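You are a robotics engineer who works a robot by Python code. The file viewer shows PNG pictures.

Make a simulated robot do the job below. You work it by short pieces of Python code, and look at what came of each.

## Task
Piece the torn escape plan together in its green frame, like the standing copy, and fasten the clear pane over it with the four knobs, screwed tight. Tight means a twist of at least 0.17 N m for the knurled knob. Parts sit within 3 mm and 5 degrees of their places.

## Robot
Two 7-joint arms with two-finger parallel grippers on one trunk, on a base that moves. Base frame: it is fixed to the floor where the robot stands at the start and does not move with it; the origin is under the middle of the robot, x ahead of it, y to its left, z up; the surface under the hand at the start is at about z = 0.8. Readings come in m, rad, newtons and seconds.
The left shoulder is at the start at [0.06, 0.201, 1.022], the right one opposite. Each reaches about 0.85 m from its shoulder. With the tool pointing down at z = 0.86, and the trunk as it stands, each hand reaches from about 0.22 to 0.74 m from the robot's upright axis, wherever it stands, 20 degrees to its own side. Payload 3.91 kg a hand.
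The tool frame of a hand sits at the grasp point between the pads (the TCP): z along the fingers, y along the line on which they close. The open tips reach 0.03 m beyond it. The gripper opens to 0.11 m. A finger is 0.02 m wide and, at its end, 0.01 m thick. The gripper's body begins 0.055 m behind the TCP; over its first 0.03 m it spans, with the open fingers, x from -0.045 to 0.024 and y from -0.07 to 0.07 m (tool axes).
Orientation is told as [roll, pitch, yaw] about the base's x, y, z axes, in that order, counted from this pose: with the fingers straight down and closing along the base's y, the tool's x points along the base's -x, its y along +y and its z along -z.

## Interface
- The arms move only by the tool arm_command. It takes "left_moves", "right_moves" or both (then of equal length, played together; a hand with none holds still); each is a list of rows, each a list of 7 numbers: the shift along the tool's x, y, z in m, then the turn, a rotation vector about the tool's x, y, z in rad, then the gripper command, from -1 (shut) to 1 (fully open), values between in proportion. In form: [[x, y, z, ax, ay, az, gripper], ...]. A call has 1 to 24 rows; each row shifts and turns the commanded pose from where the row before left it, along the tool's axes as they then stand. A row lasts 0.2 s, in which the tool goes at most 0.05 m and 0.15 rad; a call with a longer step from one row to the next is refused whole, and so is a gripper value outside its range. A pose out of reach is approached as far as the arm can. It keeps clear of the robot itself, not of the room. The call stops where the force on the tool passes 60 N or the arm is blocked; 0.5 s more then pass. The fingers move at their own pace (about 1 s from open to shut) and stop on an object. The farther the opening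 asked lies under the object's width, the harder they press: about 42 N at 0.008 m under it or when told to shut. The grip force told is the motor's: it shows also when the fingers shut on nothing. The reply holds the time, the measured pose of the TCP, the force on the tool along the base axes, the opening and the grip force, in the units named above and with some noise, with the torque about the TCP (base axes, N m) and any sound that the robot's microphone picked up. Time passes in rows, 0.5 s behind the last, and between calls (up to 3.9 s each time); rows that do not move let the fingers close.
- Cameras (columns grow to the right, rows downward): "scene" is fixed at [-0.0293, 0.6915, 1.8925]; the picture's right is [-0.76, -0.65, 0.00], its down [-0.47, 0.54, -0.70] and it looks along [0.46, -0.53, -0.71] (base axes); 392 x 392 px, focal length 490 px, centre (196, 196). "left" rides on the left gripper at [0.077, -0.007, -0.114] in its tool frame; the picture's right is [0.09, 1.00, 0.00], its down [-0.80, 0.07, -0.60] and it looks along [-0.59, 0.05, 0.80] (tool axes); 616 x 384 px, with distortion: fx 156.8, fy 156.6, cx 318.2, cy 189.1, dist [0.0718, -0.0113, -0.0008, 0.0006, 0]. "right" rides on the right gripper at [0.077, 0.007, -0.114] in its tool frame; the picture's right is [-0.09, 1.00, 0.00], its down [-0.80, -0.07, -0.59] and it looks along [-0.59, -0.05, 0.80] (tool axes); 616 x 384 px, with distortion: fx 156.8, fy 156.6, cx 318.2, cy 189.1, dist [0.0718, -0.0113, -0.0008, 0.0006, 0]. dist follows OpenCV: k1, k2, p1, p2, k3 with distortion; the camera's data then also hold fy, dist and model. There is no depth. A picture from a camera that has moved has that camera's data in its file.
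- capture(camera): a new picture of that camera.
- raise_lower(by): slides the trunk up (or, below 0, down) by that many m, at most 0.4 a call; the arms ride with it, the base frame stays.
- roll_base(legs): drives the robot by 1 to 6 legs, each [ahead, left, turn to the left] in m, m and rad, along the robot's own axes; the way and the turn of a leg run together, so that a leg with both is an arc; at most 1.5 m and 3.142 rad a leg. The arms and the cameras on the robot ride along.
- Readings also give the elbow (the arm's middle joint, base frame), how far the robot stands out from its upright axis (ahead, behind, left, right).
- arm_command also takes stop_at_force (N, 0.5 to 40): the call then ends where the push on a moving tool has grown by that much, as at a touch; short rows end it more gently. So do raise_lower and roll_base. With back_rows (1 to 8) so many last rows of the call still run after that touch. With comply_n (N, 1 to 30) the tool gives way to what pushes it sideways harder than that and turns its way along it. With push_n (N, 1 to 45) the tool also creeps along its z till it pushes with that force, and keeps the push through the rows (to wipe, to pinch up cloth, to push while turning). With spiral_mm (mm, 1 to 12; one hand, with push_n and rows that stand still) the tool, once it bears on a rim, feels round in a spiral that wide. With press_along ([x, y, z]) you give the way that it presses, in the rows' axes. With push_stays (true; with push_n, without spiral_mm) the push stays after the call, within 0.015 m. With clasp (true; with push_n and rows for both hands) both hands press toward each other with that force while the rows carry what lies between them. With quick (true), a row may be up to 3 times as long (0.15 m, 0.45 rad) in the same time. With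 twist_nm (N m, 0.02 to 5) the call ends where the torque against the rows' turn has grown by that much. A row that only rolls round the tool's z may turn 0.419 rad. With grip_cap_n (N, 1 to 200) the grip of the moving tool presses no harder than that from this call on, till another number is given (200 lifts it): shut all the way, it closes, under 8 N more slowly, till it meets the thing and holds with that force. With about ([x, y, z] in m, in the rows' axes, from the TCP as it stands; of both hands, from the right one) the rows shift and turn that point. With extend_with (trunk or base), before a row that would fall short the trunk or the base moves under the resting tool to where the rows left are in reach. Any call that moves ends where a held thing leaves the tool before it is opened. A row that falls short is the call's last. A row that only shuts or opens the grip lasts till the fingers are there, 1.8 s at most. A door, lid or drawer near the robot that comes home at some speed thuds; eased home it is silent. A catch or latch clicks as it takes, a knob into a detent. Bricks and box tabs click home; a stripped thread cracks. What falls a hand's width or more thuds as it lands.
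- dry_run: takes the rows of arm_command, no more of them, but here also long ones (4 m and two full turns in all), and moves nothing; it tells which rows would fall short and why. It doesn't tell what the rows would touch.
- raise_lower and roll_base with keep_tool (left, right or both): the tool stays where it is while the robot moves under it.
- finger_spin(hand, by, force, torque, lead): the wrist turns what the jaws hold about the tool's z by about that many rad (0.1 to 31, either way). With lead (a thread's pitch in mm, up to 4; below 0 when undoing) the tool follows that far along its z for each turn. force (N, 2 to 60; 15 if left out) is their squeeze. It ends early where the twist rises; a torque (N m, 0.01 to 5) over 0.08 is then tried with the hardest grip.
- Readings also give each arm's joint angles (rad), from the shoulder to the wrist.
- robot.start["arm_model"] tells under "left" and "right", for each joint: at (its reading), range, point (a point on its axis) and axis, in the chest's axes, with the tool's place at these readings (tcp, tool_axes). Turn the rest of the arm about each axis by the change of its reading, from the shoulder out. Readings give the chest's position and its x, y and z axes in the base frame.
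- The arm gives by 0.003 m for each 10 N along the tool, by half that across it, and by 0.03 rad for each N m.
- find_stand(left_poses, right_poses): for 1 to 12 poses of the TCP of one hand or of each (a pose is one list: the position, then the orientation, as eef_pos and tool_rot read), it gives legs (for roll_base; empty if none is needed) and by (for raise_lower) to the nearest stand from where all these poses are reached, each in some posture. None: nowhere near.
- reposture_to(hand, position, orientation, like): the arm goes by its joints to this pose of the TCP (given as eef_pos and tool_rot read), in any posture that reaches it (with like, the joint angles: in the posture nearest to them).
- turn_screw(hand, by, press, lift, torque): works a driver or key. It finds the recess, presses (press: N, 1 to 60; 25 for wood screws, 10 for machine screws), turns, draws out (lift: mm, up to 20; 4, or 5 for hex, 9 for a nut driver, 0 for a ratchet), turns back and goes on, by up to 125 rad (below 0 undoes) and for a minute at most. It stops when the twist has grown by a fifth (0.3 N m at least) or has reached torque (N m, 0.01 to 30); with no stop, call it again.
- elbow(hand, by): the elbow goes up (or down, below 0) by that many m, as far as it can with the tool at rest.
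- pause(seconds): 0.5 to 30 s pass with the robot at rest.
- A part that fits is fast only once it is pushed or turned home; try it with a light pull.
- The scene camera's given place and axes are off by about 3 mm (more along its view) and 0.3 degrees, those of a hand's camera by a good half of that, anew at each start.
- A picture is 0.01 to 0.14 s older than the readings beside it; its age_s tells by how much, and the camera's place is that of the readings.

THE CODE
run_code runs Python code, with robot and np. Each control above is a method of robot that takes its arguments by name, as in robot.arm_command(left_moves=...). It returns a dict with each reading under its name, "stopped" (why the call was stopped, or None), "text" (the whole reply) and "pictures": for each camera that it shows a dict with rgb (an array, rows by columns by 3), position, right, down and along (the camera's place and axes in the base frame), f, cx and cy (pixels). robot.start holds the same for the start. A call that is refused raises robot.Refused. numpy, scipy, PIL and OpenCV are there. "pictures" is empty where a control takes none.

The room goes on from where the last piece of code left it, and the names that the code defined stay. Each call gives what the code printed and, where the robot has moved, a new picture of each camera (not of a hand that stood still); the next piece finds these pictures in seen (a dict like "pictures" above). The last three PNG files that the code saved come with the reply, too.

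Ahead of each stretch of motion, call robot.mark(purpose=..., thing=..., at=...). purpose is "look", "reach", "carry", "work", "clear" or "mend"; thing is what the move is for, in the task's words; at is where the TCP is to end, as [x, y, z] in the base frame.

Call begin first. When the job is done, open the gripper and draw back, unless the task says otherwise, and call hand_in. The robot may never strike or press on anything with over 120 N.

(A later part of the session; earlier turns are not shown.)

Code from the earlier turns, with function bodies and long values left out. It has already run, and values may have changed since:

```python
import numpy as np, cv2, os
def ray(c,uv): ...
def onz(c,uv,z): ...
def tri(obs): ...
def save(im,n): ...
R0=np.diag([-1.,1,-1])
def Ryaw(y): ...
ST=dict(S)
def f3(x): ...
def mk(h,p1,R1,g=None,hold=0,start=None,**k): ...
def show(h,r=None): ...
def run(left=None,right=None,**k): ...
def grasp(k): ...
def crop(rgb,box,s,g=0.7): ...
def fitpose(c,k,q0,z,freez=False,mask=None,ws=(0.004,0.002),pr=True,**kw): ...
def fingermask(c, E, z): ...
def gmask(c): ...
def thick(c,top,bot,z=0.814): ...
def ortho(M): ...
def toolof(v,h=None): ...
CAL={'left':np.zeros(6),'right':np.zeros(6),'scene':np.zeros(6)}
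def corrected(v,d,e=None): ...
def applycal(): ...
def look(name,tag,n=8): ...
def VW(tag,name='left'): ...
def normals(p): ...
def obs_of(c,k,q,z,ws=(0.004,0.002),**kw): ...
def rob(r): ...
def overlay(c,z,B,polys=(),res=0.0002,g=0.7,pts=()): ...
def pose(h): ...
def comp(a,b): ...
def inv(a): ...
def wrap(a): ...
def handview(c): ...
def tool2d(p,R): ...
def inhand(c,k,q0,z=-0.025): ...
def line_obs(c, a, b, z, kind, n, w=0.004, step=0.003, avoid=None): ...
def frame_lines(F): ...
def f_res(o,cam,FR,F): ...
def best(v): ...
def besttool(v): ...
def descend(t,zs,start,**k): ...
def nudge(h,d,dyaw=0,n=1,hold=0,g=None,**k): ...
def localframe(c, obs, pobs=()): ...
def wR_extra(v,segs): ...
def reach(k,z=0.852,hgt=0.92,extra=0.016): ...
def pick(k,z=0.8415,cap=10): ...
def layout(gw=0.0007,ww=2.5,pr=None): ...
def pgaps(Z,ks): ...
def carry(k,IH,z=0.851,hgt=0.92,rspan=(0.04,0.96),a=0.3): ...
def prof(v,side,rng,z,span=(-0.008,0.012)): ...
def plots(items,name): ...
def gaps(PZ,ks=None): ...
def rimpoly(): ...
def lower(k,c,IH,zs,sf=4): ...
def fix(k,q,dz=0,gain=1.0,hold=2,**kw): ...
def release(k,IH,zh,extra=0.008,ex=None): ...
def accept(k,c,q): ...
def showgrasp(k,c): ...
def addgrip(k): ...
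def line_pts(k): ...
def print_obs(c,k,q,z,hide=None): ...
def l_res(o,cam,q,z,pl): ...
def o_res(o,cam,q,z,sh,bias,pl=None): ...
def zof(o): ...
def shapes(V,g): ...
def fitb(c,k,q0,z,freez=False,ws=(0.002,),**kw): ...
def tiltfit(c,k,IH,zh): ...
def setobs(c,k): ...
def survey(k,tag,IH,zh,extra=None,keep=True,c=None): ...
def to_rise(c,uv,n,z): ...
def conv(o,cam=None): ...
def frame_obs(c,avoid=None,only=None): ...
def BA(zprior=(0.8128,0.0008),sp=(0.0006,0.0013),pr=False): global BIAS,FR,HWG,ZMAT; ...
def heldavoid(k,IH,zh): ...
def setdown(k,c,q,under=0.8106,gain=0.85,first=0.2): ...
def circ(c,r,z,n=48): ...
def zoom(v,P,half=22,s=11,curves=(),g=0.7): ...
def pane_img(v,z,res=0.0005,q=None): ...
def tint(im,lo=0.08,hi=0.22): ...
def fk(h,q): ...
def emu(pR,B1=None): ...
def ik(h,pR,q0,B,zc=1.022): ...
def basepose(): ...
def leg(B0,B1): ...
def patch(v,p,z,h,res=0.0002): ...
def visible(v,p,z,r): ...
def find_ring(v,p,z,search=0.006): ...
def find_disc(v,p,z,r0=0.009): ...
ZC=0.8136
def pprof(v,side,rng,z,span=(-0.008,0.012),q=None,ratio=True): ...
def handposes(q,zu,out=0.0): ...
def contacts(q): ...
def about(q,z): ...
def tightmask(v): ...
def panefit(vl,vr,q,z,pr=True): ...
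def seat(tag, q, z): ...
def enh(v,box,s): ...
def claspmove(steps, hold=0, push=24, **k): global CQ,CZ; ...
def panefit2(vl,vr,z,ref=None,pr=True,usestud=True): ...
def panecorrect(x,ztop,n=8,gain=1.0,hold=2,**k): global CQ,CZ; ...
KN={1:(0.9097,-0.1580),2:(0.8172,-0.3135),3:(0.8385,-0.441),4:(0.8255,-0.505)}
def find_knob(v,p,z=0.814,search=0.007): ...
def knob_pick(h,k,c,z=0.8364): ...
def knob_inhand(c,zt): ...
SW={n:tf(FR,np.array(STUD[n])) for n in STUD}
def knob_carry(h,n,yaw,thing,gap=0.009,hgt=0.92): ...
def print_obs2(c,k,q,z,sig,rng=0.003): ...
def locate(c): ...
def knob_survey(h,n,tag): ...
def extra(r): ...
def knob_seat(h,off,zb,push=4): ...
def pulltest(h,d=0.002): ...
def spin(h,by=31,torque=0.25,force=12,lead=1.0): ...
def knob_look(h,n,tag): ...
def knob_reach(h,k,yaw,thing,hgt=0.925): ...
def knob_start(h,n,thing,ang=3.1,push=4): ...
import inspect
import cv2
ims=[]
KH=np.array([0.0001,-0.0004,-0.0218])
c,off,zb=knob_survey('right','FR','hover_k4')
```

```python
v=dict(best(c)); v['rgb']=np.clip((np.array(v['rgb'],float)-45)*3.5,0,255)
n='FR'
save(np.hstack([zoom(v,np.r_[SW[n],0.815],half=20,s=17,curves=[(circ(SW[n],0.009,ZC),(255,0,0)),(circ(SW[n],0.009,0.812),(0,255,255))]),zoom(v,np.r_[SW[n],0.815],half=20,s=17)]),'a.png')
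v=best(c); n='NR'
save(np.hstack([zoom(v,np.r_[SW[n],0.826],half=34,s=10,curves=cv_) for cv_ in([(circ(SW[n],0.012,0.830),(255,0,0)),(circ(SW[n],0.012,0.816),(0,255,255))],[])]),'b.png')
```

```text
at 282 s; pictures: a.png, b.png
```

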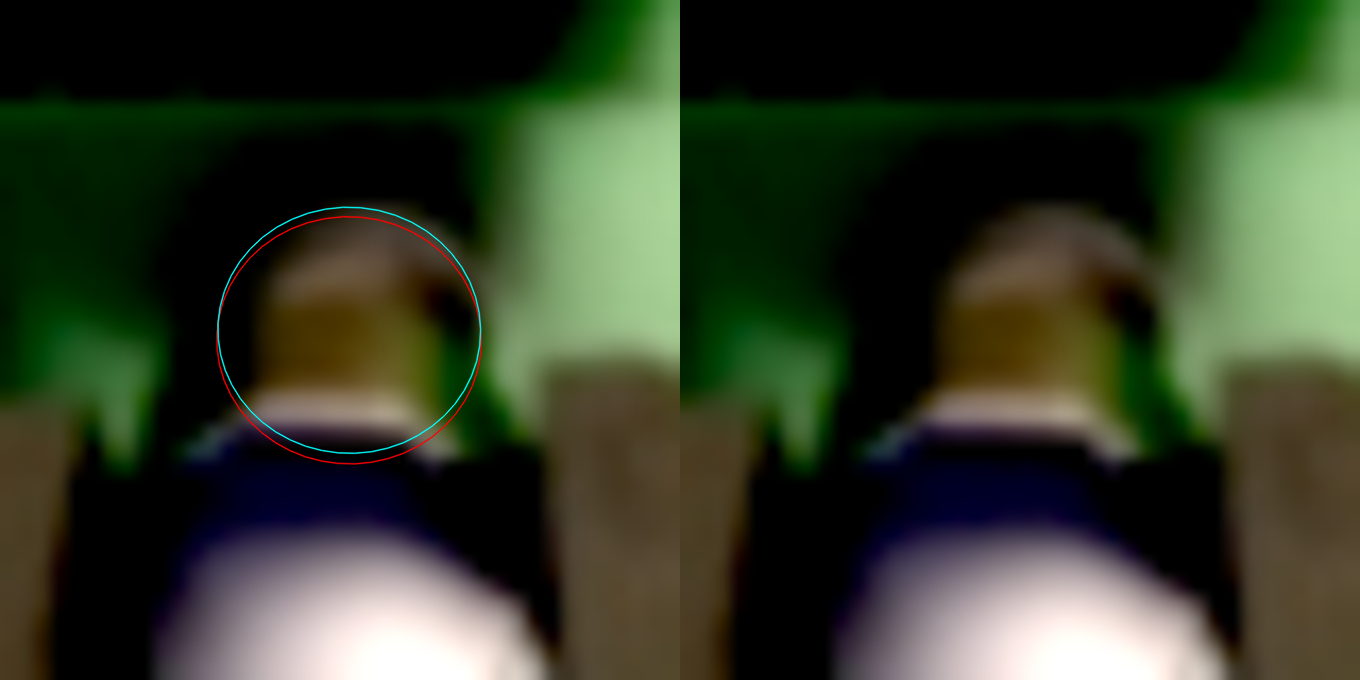

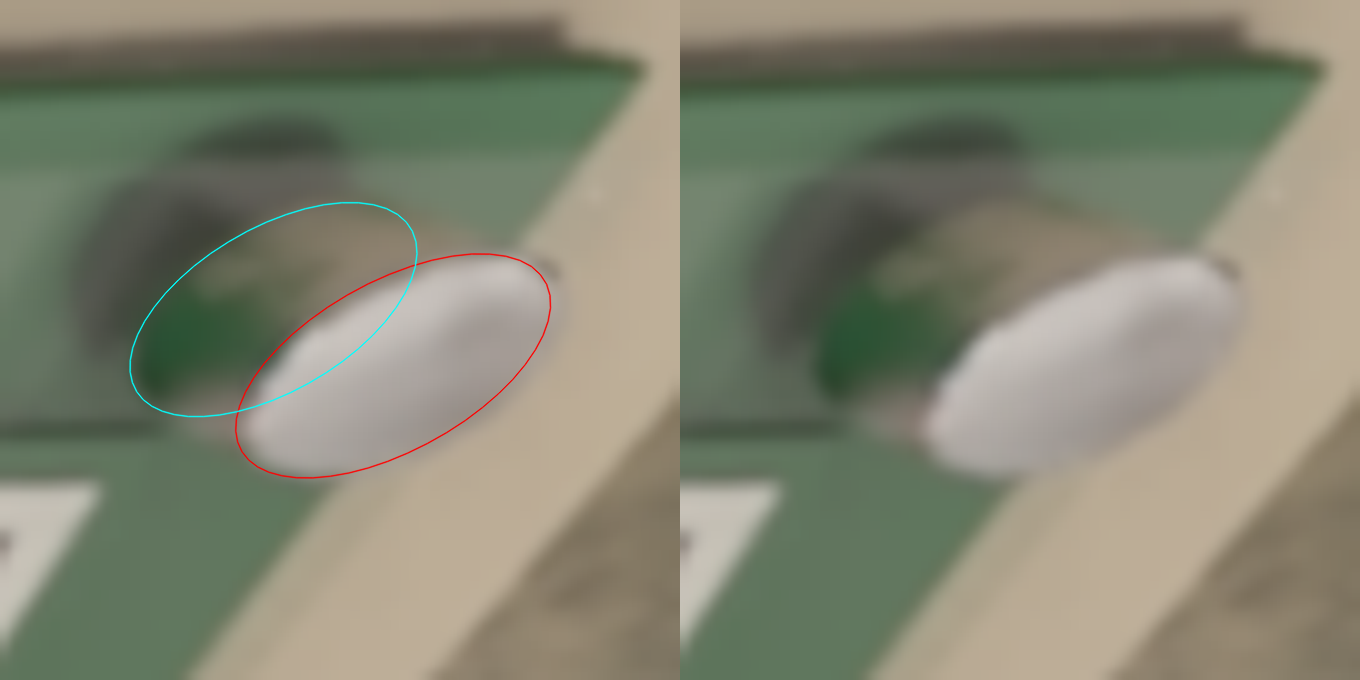

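```python
knob_seat('right',np.array([0.0020,0.0]),zb)
c,off,zb=knob_survey('right','FR','seat_k4')
```

```text
right t 283.0 pos [0.6958, -0.3385, 0.8606] rot [-0.004, -0.003, 1.744] F [1.3, -1.5, -0.7] T [-0.03, 0.01, 0.03] w 0.0243 gf 20.7 q [-0.29, 0.78, -0.094, 1.614, -0.368, 0.852, -0.887] stopped None
right t 284.2 pos [0.6971, -0.3383, 0.8575] rot [-0.004, -0.003, 1.744] F [0.9, -3.1, 3.5] T [-0.12, 0.01, 0.05] w 0.0243 gf 20.4 q [-0.288, 0.789, -0.094, 1.616, -0.37, 0.843, -0.885] stopped None
[1.27, -1.85, 0.27] ["right joints allow a turn about the tool's z of: [4.887, -2.443]"]
view err [ 0.3 -0.4 -0.   0.3 -0.1  1.4] [('studio', 7, 0.9), ('stairs', 18, 0.6)]
tool [ 0.6968 -0.338   0.8576] [-0.0047 -0.0032  1.7454] knob bottom z 0.8218 off mm [0.22 0.45]
at 284 s; pictures: scene, right, a.png
```

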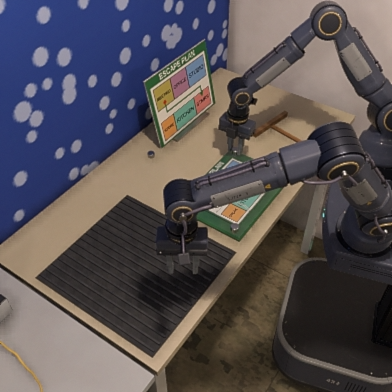

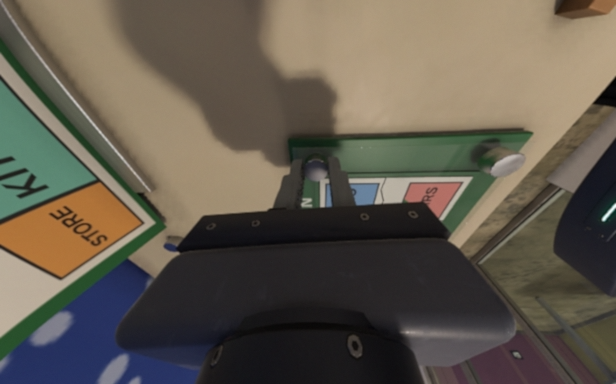

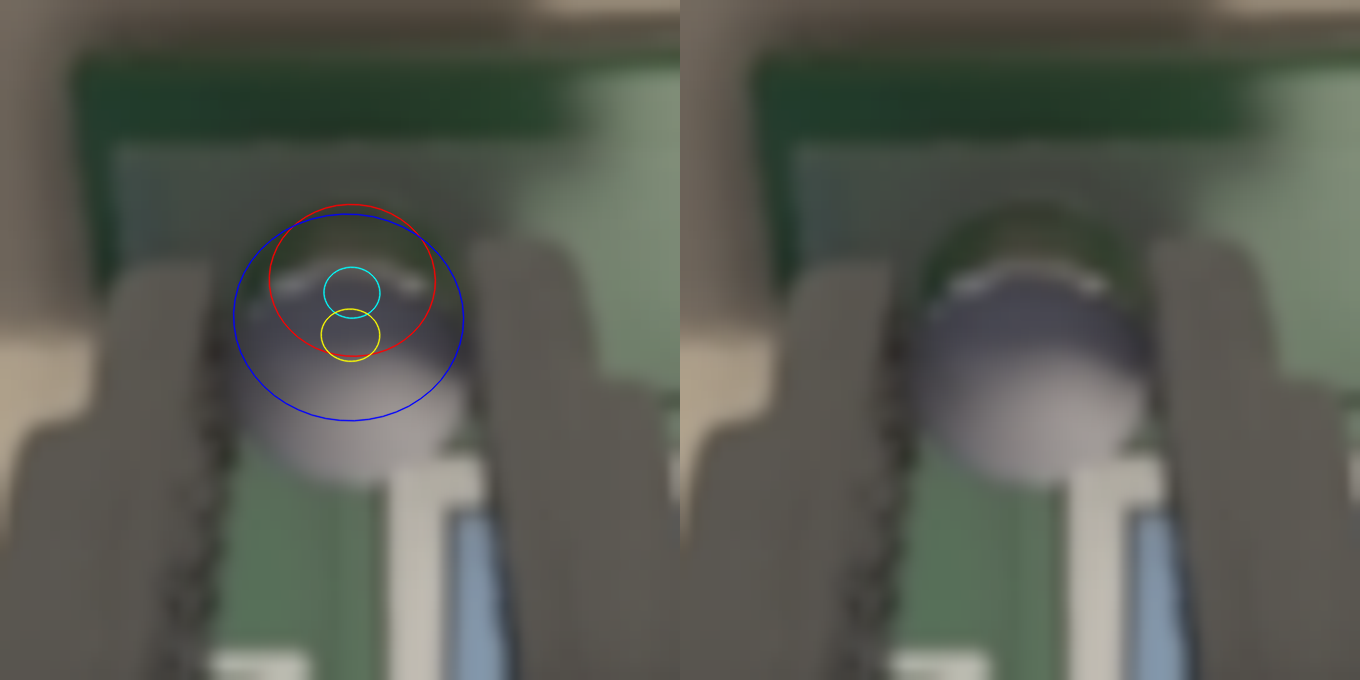

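```python
knob_start('right','FR','third knurled knob')
f=pulltest('right',0.0024)
```

```text
right t 287.3 pos [0.6969, -0.34, 0.8549] rot [0.001, -0.001, -1.359] F [1.9, -5.7, 1.9] T [-0.15, -0.06, 0.04] w 0.0243 gf 20.1 q [-0.75, 0.974, -0.82, 1.611, 0.408, 0.857, 1.637] stopped None
[1.57, -5.77, 3.81] ["right joints allow a turn about the tool's z of: [1.745, -5.585]"]
right t 288.4 pos [0.6969, -0.34, 0.8549] rot [0.001, 0.001, -1.359] F [1.2, -2.8, -2.3] T [-0.08, -0.05, 0.0] w 0.0243 gf 20.3 q [-0.75, 0.97, -0.82, 1.614, 0.408, 0.855, 1.635] stopped None
pull [1.02, -3.26, -2.56] ["right joints allow a turn about the tool's z of: [1.745, -5.585]"]
at 288 s; pictures: scene, right
```

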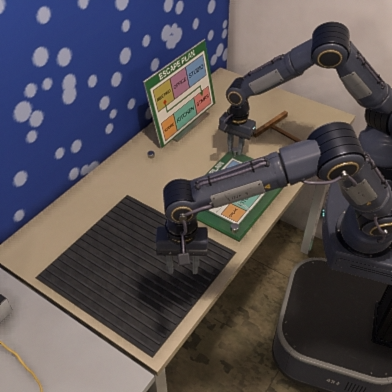

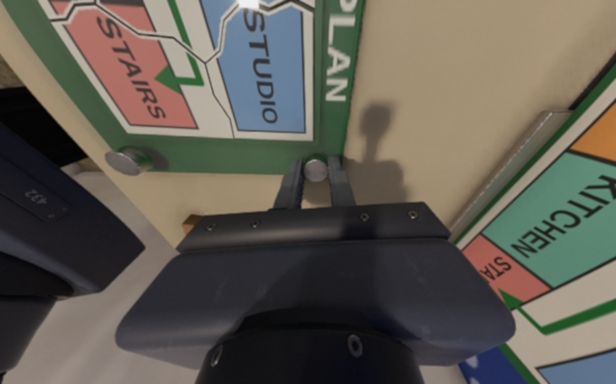

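```python
c,off,zb=knob_survey('right','FR','started_k4')
p,R=besttool(c); print('tool-stud mm',((p[:2]-SW['FR'])*1000).round(2))
P=knob_inhand(c,KH[2])
```

```text
view err [-0.4  0.  -1.   1.3 -0.5 -1.2] [('studio', 53, 0.8), ('stairs', 45, 0.6), ('centre', 7, 1.5)]
tool [ 0.6969 -0.3389  0.8565] [ 8.0000e-04  7.0000e-04 -1.3571e+00] knob bottom z 0.8207 off mm [-0.49 -0.92]
tool-stud mm [-0.14 -0.77]
knob in hand [ -4.    4.  -21.8] -0.0
at 288 s; pictures: a.png, b.png
```

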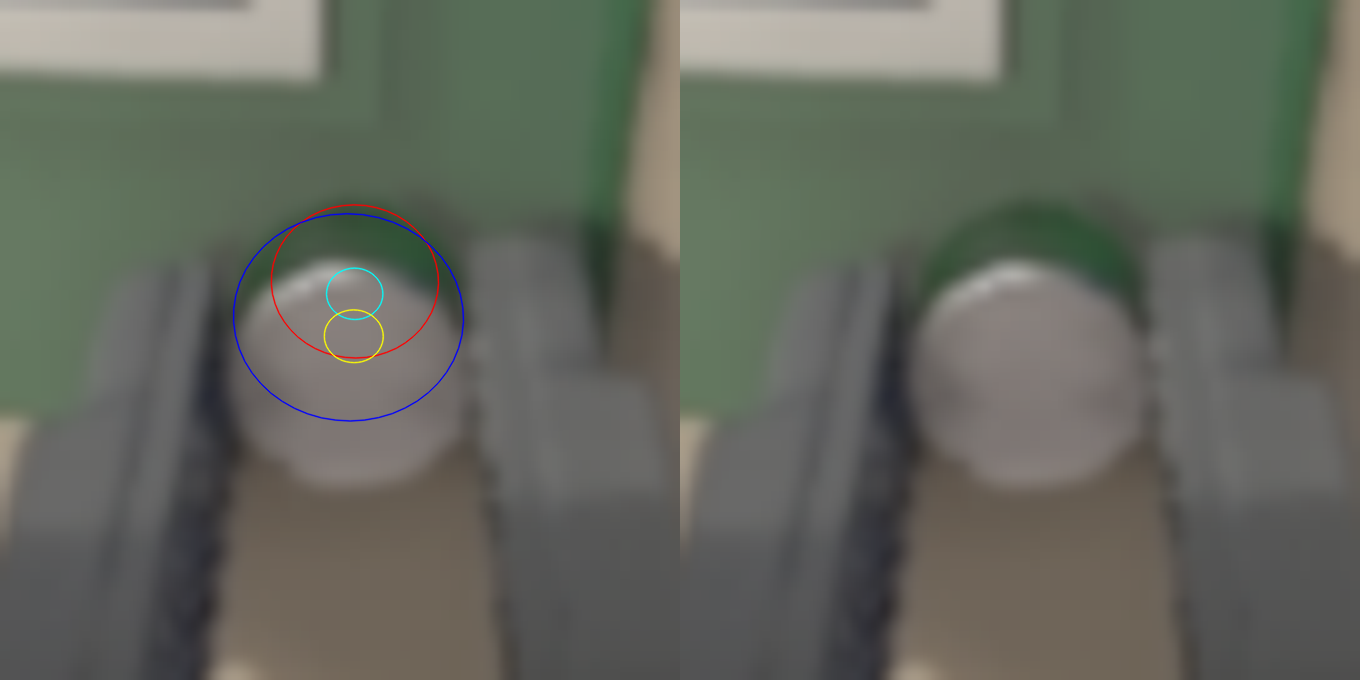

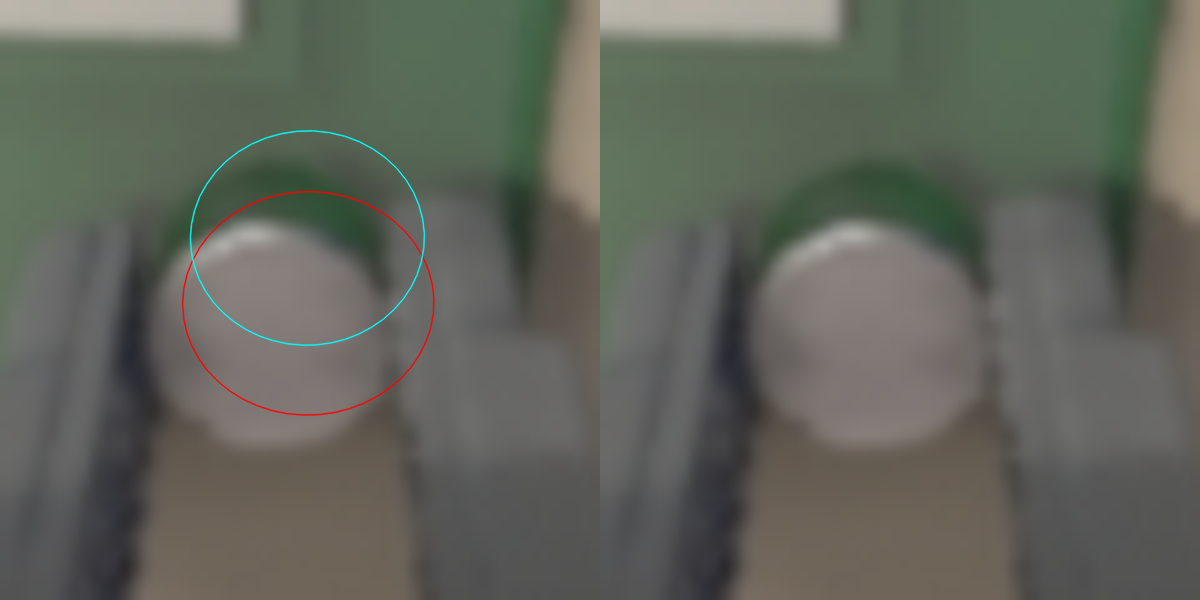

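```python
r=spin('right')
c=knob_look('right','FR','spun_k4')
```

```text
right t 341.4 pos [0.6972, -0.3404, 0.8543] rot [-0.003, 0.003, -1.286] F [0.7, -0.1, 1.0] T [0.04, 0.0, 0.02] w 0.0388 gf 0.0 q [-0.665, 0.918, -0.684, 1.609, 0.255, 0.829, 1.672] stopped the twist at the wrist rose to the torque asked for
['fingers rolled: 16.581', 'strokes: 8', 'stopped: the twist at the wrist rose to the torque asked for']
view err [-0.8  0.3 -0.6  0.5  0.3  0.1] [('studio', 53, 1.0), ('stairs', 45, 0.6), ('centre', 4, 2.2)]
at 341 s; pictures: scene, right, a.png
```

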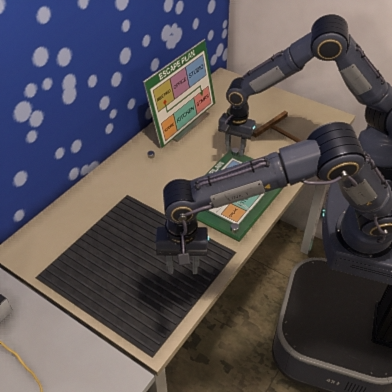

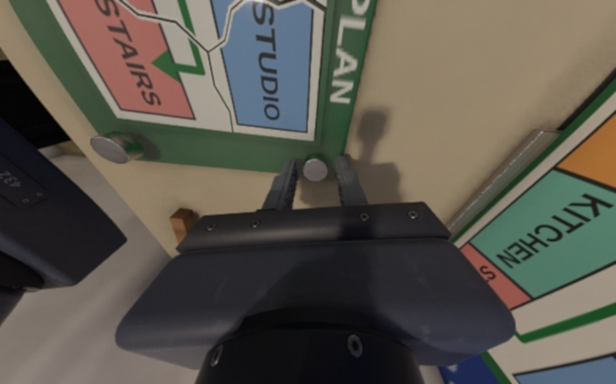

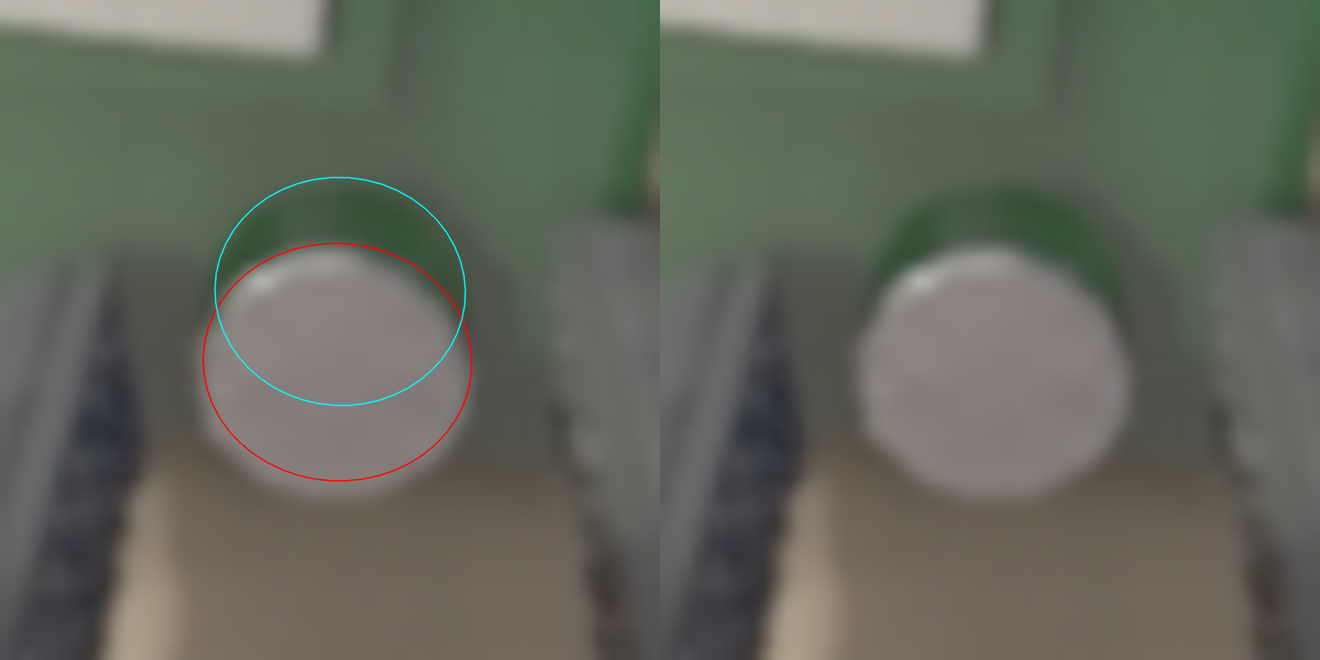

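```python
print({k:v for k,v in ST.items() if k not in('text','pictures')})
B0=basepose(); print(B0, np.degrees(B0[2]))
def ride(P,B0,B1):
    a=B1[2]-B0[2]; d=np.array(P[:2])-B0[:2]; return np.r_[B1[:2]+np.array([[np.cos(a),-np.sin(a)],[np.sin(a),np.cos(a)]])@d,P[2:]]
B1=np.array([0.2,-0.35,np.radians(-12)])
for h in('left','right'):
    print(h,ride(pose(h)[0],B0,B1).round(3),[ (k,ride(ST[k],B0,B1).round(3)) for k in ST if k.startswith(h) and 'elbow' in k])
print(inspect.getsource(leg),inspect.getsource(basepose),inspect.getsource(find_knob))
print(robot.find_stand(left_poses=[[0.91,-0.158,0.836,0,0,-1.47],[0.91,-0.158,0.92,0,0,-1.47],[0.666,-0.0545,0.86,0,0,1.0]])['text'])
print(robot.find_stand(right_poses=[[0.91,-0.158,0.836,0,0,-1.47],[0.91,-0.158,0.92,0,0,-1.47],[0.666,-0.0545,0.86,0,0,1.0]])['text'])
```

```text
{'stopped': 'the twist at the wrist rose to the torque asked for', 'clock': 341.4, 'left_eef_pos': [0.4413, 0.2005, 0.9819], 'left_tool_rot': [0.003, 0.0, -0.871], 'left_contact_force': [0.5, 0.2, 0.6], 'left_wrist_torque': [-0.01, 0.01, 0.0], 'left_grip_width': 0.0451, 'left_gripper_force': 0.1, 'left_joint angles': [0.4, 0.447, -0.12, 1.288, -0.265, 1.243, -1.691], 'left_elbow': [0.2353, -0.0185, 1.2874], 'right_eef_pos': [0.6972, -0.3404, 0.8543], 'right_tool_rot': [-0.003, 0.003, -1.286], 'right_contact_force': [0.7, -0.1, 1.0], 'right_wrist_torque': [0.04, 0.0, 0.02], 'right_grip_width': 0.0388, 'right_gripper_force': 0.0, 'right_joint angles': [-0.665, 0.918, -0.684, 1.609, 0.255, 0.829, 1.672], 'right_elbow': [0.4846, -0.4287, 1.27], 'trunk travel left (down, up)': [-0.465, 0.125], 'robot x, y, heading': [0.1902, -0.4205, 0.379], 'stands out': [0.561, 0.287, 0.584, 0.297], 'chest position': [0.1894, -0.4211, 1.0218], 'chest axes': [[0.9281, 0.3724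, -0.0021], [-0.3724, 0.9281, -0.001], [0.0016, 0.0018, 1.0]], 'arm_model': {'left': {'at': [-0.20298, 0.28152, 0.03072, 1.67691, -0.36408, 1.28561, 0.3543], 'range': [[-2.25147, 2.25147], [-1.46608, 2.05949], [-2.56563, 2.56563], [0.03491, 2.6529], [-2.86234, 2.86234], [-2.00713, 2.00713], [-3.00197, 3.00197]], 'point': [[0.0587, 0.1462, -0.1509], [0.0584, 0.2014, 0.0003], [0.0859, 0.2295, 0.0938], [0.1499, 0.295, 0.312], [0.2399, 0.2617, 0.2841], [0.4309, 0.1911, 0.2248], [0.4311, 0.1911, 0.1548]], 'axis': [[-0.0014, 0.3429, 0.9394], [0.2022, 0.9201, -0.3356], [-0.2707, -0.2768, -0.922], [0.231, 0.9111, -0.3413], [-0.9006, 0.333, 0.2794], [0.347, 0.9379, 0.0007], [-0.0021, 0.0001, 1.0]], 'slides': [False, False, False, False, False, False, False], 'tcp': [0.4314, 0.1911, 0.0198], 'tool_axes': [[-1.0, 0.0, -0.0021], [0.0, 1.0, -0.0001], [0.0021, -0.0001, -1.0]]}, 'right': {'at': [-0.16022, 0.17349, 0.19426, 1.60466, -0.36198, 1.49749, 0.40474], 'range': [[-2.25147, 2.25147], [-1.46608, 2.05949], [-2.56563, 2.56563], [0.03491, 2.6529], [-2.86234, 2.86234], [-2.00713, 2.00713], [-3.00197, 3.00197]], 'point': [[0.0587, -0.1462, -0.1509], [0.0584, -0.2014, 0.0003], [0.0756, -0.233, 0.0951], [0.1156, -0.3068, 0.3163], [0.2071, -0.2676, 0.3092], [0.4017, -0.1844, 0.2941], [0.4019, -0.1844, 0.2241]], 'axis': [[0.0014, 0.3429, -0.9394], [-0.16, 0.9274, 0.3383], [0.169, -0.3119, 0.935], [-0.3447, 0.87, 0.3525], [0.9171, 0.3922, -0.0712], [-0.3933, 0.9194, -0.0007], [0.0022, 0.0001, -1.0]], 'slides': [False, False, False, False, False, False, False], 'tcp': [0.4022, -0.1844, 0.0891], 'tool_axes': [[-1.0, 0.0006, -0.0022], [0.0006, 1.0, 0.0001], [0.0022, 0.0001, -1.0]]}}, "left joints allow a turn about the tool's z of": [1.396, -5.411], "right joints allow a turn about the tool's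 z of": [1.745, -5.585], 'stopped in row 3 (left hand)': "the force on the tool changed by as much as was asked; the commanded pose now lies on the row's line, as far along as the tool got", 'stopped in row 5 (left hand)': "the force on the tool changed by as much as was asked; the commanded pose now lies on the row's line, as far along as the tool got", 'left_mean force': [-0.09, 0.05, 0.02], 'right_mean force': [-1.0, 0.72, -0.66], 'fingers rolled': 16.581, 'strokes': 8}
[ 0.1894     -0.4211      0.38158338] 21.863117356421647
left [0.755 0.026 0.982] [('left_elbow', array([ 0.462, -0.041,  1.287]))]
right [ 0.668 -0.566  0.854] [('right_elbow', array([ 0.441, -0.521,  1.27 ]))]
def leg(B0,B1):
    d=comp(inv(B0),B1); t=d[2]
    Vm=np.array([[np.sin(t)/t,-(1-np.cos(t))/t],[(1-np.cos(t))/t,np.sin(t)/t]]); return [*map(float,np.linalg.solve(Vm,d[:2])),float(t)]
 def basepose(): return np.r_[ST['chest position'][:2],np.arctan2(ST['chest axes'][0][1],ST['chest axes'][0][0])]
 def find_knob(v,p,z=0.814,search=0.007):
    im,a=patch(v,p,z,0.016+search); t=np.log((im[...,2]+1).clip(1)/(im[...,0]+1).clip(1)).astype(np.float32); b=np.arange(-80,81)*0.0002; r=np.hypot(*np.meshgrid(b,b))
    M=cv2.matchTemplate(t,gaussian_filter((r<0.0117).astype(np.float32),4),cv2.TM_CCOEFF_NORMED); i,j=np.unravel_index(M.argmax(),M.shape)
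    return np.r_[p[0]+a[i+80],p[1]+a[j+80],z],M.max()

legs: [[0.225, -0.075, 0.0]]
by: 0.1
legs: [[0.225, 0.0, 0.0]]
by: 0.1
at 341 s; pictures: scene
```

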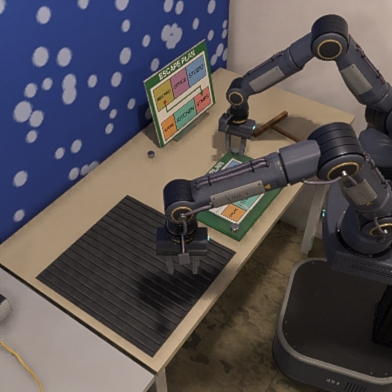

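```python
ims=[]
P=np.r_[KN[1],0.814]
for t in ['over_k2','grip_k2','over_k3','over_k4']:
    try:
        v=best(VW(t,'right'))
    except Exception as e:
        v=VW(t,'right')
    ims.append(zoom(v,P,half=20,s=16,curves=[(circ(P,0.012,0.814),(255,0,0)),(circ(P,0.012,0.80),(0,255,255))]))
save(np.vstack([np.hstack(ims[:2]),np.hstack(ims[2:])]),'a.png')
for B1 in [np.array([0.2,-0.35,np.radians(-12)]),np.array([0.2,-0.38,np.radians(-12)]),np.array([0.205,-0.37,np.radians(-10)])]:
    a=B0[2]-B1[2]
    for P_,yw in [([0.91,-0.158,0.836],-84),([0.915,-0.158,0.93],-84),([0.666,-0.0545,0.86],60)]:
        rows=mk('left',ride(np.array(P_),B1,B0),Ryaw(np.radians(yw)+a),n=20)
        print(B1.round(3),P_,robot.dry_run(left_moves=rows)['text'][:150])
```

```text
[ 0.2   -0.35  -0.209] [0.91, -0.158, 0.836] every row is in reach
[ 0.2   -0.35  -0.209] [0.915, -0.158, 0.93] every row is in reach
[ 0.2   -0.35  -0.209] [0.666, -0.0545, 0.86] every row is in reach
[ 0.2   -0.38  -0.209] [0.91, -0.158, 0.836] every row is in reach
[ 0.2   -0.38  -0.209] [0.915, -0.158, 0.93] every row is in reach
[ 0.2   -0.38  -0.209] [0.666, -0.0545, 0.86] every row is in reach
[ 0.205 -0.37  -0.175] [0.91, -0.158, 0.836] every row is in reach
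[ 0.205 -0.37  -0.175] [0.915, -0.158, 0.93] every row is in reach
[ 0.205 -0.37  -0.175] [0.666, -0.0545, 0.86] every row is in reach
at 341 s; pictures: scene, a.png
```

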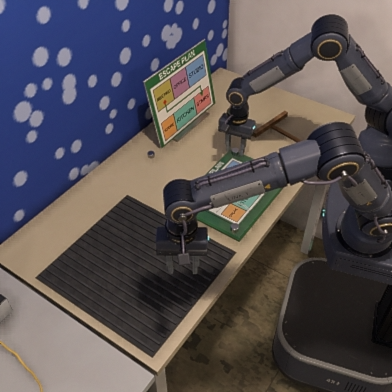

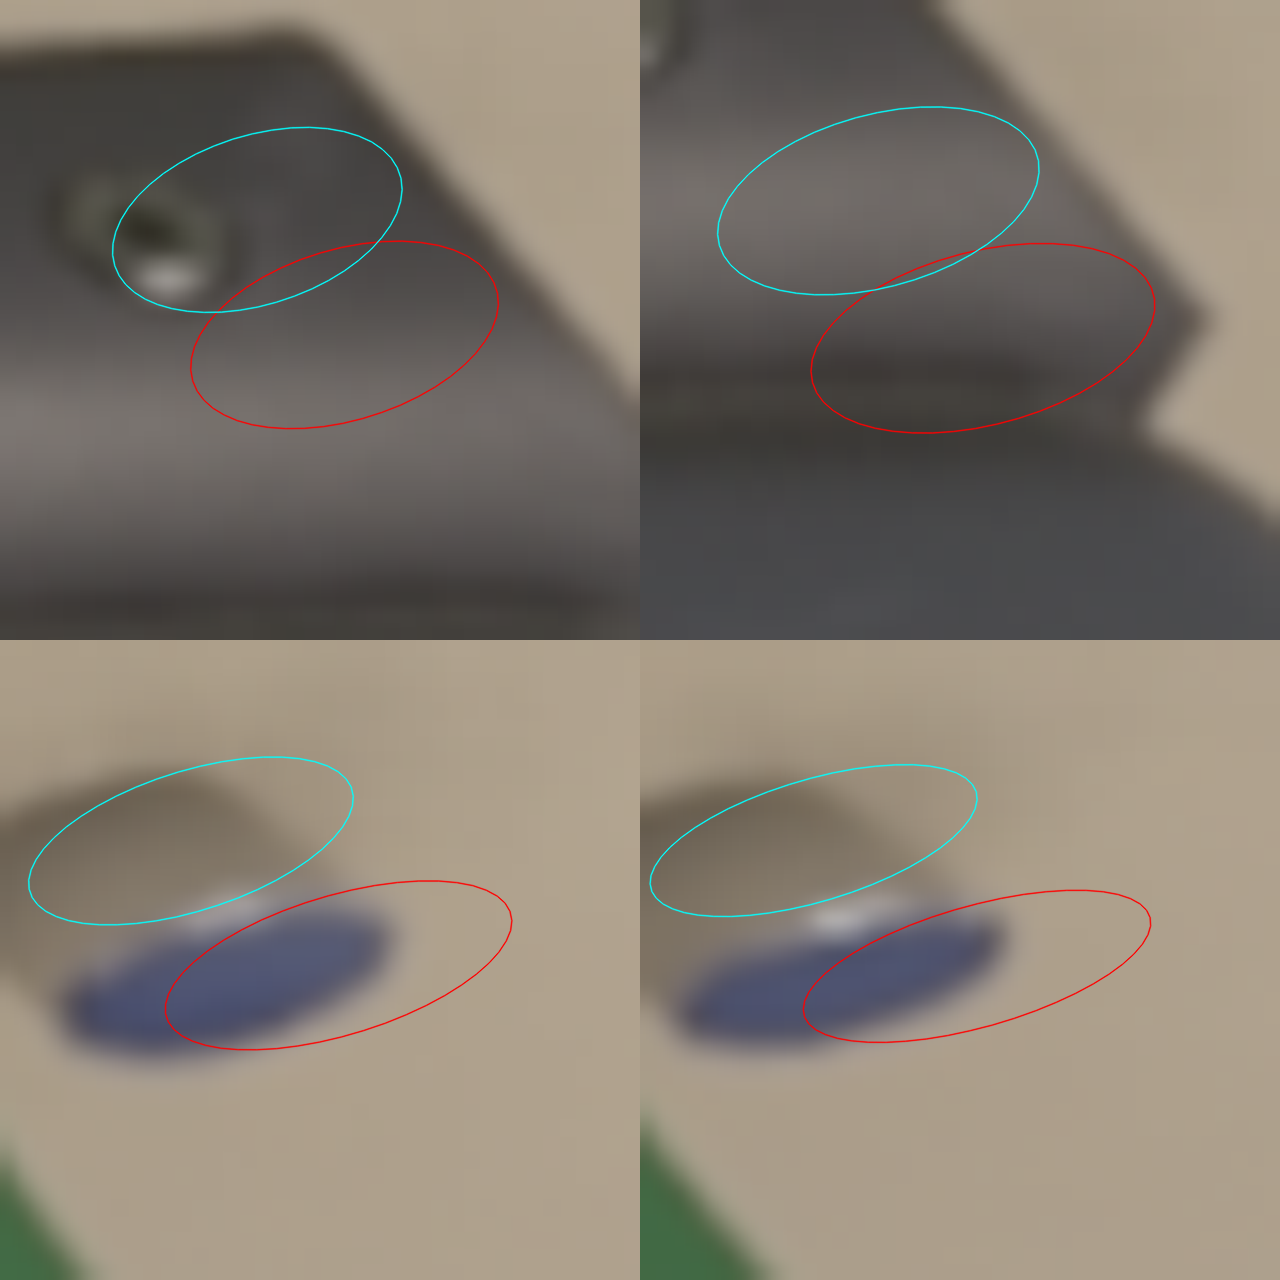

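```python
for t in ['over_k3','grip_k3','over_k4','grip_k4']:
    try: v=best(VW(t,'right'))
    except Exception as e: v=VW(t,'right')
    print(t,find_knob(v,(0.911,-0.165),0.814,0.012))
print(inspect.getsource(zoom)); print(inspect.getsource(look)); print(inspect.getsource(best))
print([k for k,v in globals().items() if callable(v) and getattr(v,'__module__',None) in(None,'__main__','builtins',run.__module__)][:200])
s=look('scene','sc_k4',14)
save(crop(s['rgb'],(125,25,265,175),7),'a.png')
```

```text
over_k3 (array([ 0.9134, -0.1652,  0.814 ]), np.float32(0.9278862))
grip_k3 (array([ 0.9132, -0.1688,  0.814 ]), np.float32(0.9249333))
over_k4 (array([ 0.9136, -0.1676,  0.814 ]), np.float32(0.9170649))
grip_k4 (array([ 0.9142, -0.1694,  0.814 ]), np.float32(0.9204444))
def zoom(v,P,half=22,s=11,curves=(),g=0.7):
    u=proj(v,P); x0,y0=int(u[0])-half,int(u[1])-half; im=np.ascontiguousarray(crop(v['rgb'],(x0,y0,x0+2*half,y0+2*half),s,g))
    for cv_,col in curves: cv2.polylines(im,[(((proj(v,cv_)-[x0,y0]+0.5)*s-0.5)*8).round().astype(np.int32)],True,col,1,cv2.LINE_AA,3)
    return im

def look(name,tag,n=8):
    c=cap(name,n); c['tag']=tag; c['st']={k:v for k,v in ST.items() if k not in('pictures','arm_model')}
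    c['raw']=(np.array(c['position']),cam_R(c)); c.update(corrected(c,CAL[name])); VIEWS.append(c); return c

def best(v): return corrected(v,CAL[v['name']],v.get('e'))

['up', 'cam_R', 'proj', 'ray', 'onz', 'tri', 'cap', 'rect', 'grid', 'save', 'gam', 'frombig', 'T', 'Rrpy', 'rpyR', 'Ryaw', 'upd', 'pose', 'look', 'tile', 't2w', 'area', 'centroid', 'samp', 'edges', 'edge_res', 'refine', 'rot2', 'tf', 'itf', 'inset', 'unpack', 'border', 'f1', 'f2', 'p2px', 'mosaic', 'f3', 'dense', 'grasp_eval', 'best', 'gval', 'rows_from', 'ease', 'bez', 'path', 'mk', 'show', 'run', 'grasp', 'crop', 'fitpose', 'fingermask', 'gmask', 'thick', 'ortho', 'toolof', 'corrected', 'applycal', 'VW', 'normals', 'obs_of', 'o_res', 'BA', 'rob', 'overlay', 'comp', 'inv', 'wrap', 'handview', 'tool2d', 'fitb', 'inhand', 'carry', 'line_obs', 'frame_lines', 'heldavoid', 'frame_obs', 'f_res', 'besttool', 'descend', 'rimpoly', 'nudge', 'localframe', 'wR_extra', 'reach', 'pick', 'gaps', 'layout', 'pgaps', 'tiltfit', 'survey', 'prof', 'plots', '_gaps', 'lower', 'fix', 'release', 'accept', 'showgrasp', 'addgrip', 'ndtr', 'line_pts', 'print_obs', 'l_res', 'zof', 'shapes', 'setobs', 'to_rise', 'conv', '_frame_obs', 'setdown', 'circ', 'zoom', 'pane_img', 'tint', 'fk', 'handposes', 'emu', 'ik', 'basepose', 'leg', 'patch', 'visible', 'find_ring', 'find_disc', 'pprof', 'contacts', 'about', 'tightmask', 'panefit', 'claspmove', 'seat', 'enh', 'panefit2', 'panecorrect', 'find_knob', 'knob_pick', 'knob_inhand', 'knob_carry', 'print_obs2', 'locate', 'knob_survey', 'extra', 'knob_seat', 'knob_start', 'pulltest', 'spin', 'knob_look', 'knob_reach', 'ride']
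at 341 s; pictures: a.png
```

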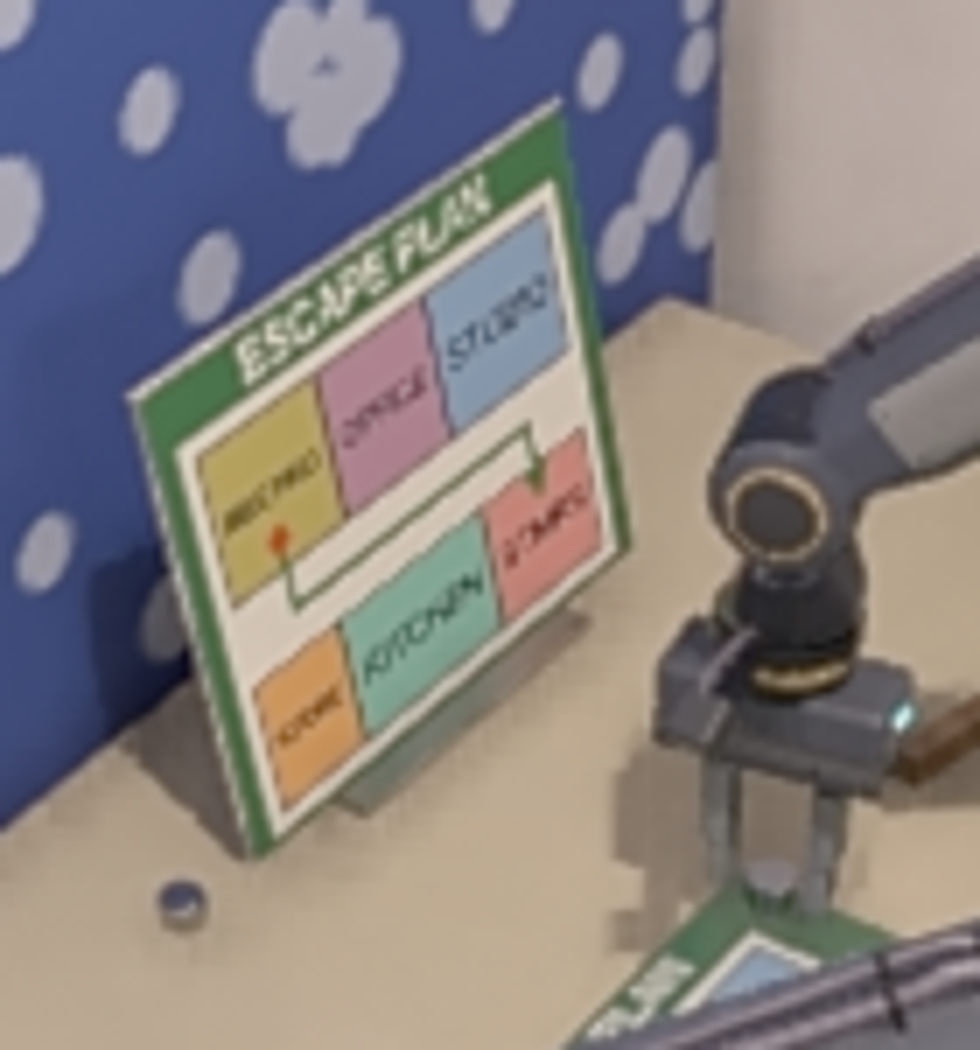

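```python
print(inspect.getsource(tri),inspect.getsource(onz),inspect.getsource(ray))
sp=lambda x,y:(125+(x+.5)/7-.5,25+(y+.5)/7-.5)
print('K1 scene',onz(s,sp(182,897),0.814))
print('BL',onz(s,sp(259,858),0.804),'BR',onz(s,sp(632,548),0.804))
v=best(VW('hover_k4','right'))
print('BL hand',onz(v,(174,216),0.804))
v4=VW('over_k4','right'); print('BL hand2',onz(v4,(499,236),0.804))
# left edge plane from the hand view, cut by the scene ray of the top-left corner
for vv,a,b in[(v4,(499,236),(603,383)),(v,(174,216),(0,363))]:
    nrm=np.cross(ray(vv,a),ray(vv,b)); o=np.array(s['position']); d=ray(s,sp(137,404))
    t=(np.array(vv['position'])-o)@nrm/(d@nrm); print('TL',(o+t*d).round(4))
print('wall',onz(s,sp(0,828),0.80),onz(s,sp(190,680),0.80),onz(s,sp(660,298),0.80))
```

```text
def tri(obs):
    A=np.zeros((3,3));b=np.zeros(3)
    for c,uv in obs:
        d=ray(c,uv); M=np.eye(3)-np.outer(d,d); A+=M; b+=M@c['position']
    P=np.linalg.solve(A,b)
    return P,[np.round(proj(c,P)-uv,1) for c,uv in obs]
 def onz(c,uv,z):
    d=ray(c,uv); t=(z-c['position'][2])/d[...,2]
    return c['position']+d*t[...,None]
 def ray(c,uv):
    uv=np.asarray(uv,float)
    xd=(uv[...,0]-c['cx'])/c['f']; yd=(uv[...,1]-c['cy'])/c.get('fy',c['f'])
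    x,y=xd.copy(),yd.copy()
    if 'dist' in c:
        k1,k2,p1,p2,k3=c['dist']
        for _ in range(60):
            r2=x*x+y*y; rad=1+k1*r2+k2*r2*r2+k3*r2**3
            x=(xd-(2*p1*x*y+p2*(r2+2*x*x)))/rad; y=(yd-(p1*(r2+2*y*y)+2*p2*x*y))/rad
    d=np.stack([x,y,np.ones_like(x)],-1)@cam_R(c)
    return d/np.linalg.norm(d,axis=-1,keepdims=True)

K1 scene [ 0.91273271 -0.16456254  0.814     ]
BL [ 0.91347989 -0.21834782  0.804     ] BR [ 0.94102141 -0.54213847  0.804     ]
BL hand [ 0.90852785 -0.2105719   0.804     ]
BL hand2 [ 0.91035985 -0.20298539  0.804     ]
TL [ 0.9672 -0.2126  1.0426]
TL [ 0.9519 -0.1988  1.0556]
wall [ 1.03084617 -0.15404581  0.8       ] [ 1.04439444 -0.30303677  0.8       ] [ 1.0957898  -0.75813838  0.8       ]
at 341 s; pictures: none, as the robot has not moved
```

```python
vs=[best(VW('hover_k4','right')),best(VW('seat_k4','right')),VW('over_k4','right'),VW('over_k3','right')]
P,e=tri([(s,np.array(sp(259,858))),(vs[0],np.array((174,216))),(vs[2],np.array((499,236)))]); print(P,e)
save(np.vstack([np.hstack([zoom(v,P,half=25,s=10,curves=[(circ(P,0.002,P[2]),(255,0,0))]) for v in vs[i:i+2]]) for i in(0,2)]),'a.png')
ims=[]
for t in ['over_k2','over_k3']:
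    ims.append(crop(VW(t,'right')['rgb'],(0,0,616,384),1.6))
save(np.vstack(ims),'b.png')
```

```text
[ 0.90624789 -0.21316463  0.80870605] [array([0.4, 0.6]), array([-1.5,  1.2]), array([-1.1,  0.1])]
at 341 s; pictures: a.png, b.png
```

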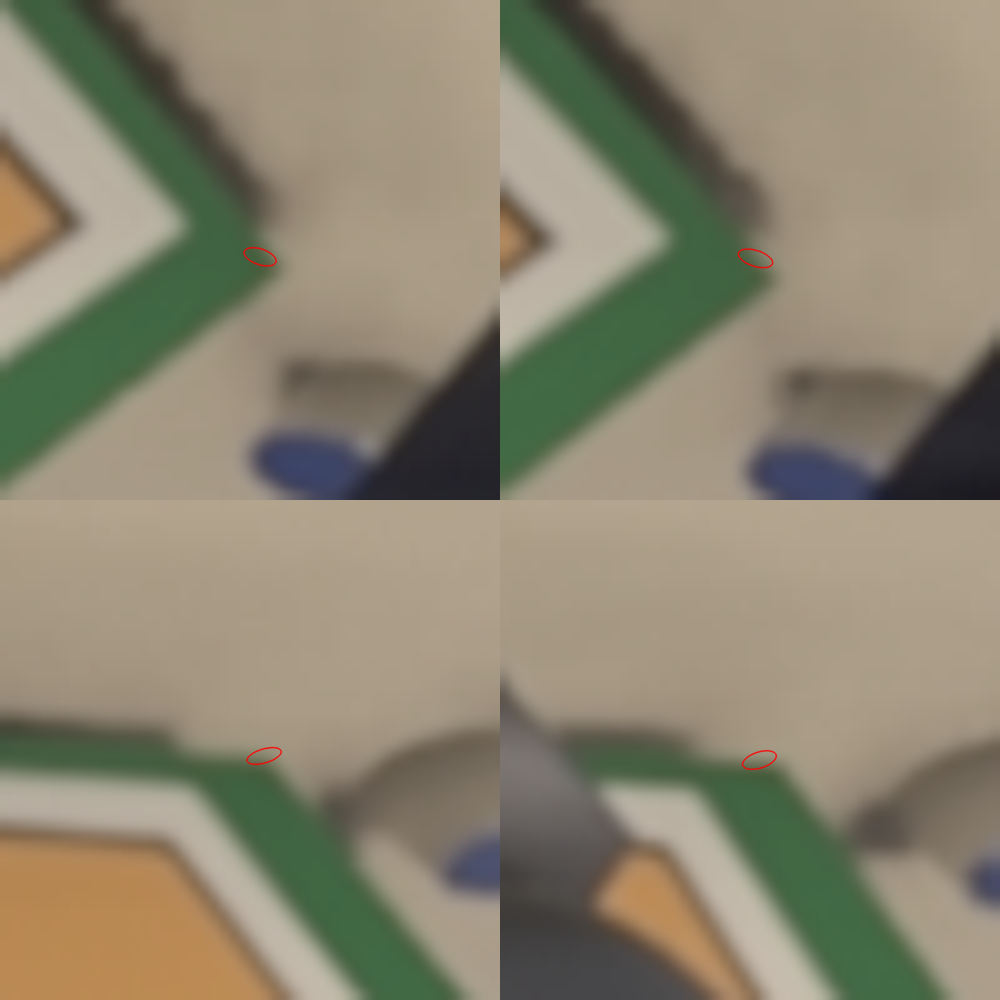

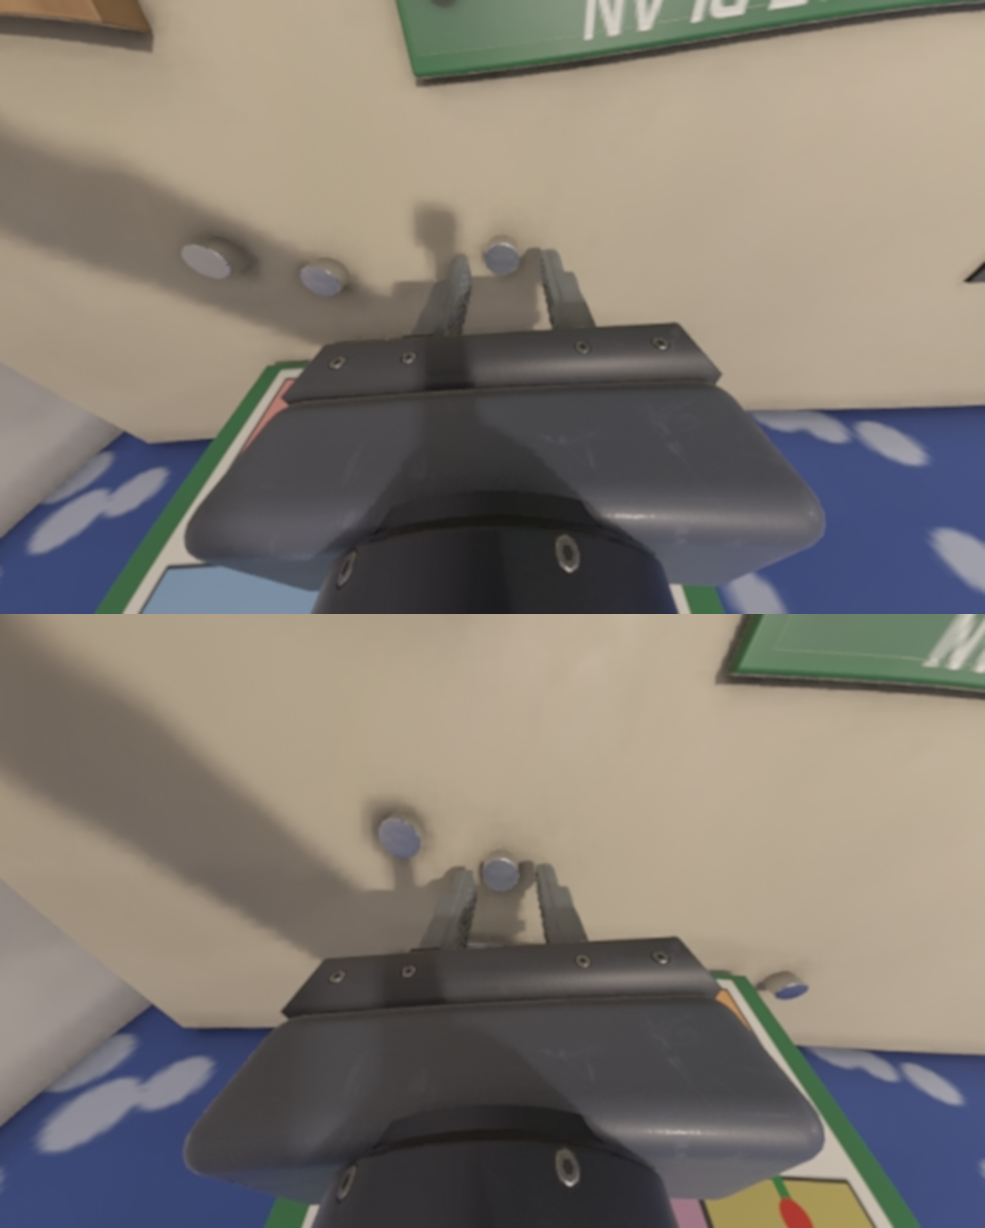

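```python
save(crop(s['rgb'],(250,100,392,392),3.6,0.55),'a.png')
for uv in [(318,255),(355,116),(160,366)]:
    print(uv,onz(s,uv,0.0).round(3),onz(s,uv,0.8).round(3))
print(R0); print(CAL)
```

```text
(318, 255) [ 0.477 -0.798 -0.   ] [ 0.263 -0.168  0.8  ]
(355, 116) [ 0.882 -1.93   0.   ] [ 0.497 -0.822  0.8  ]
(160, 366) [0.667 0.108 0.   ] [0.373 0.355 0.8  ]
[[-1.  0.  0.]
 [ 0.  1.  0.]
 [ 0.  0. -1.]]
{'left': array([-7.76140165e-04,  1.02979796e-04,  2.85863576e-04,  3.27991346e-05,
       -4.00579626e-04, -2.84011849e-03]), 'right': array([ 0.00244178, -0.00107232,  0.00236338,  0.00102923,  0.00257231,
       -0.00161759]), 'scene': array([0., 0., 0., 0., 0., 0.])}
at 341 s; pictures: a.png
```

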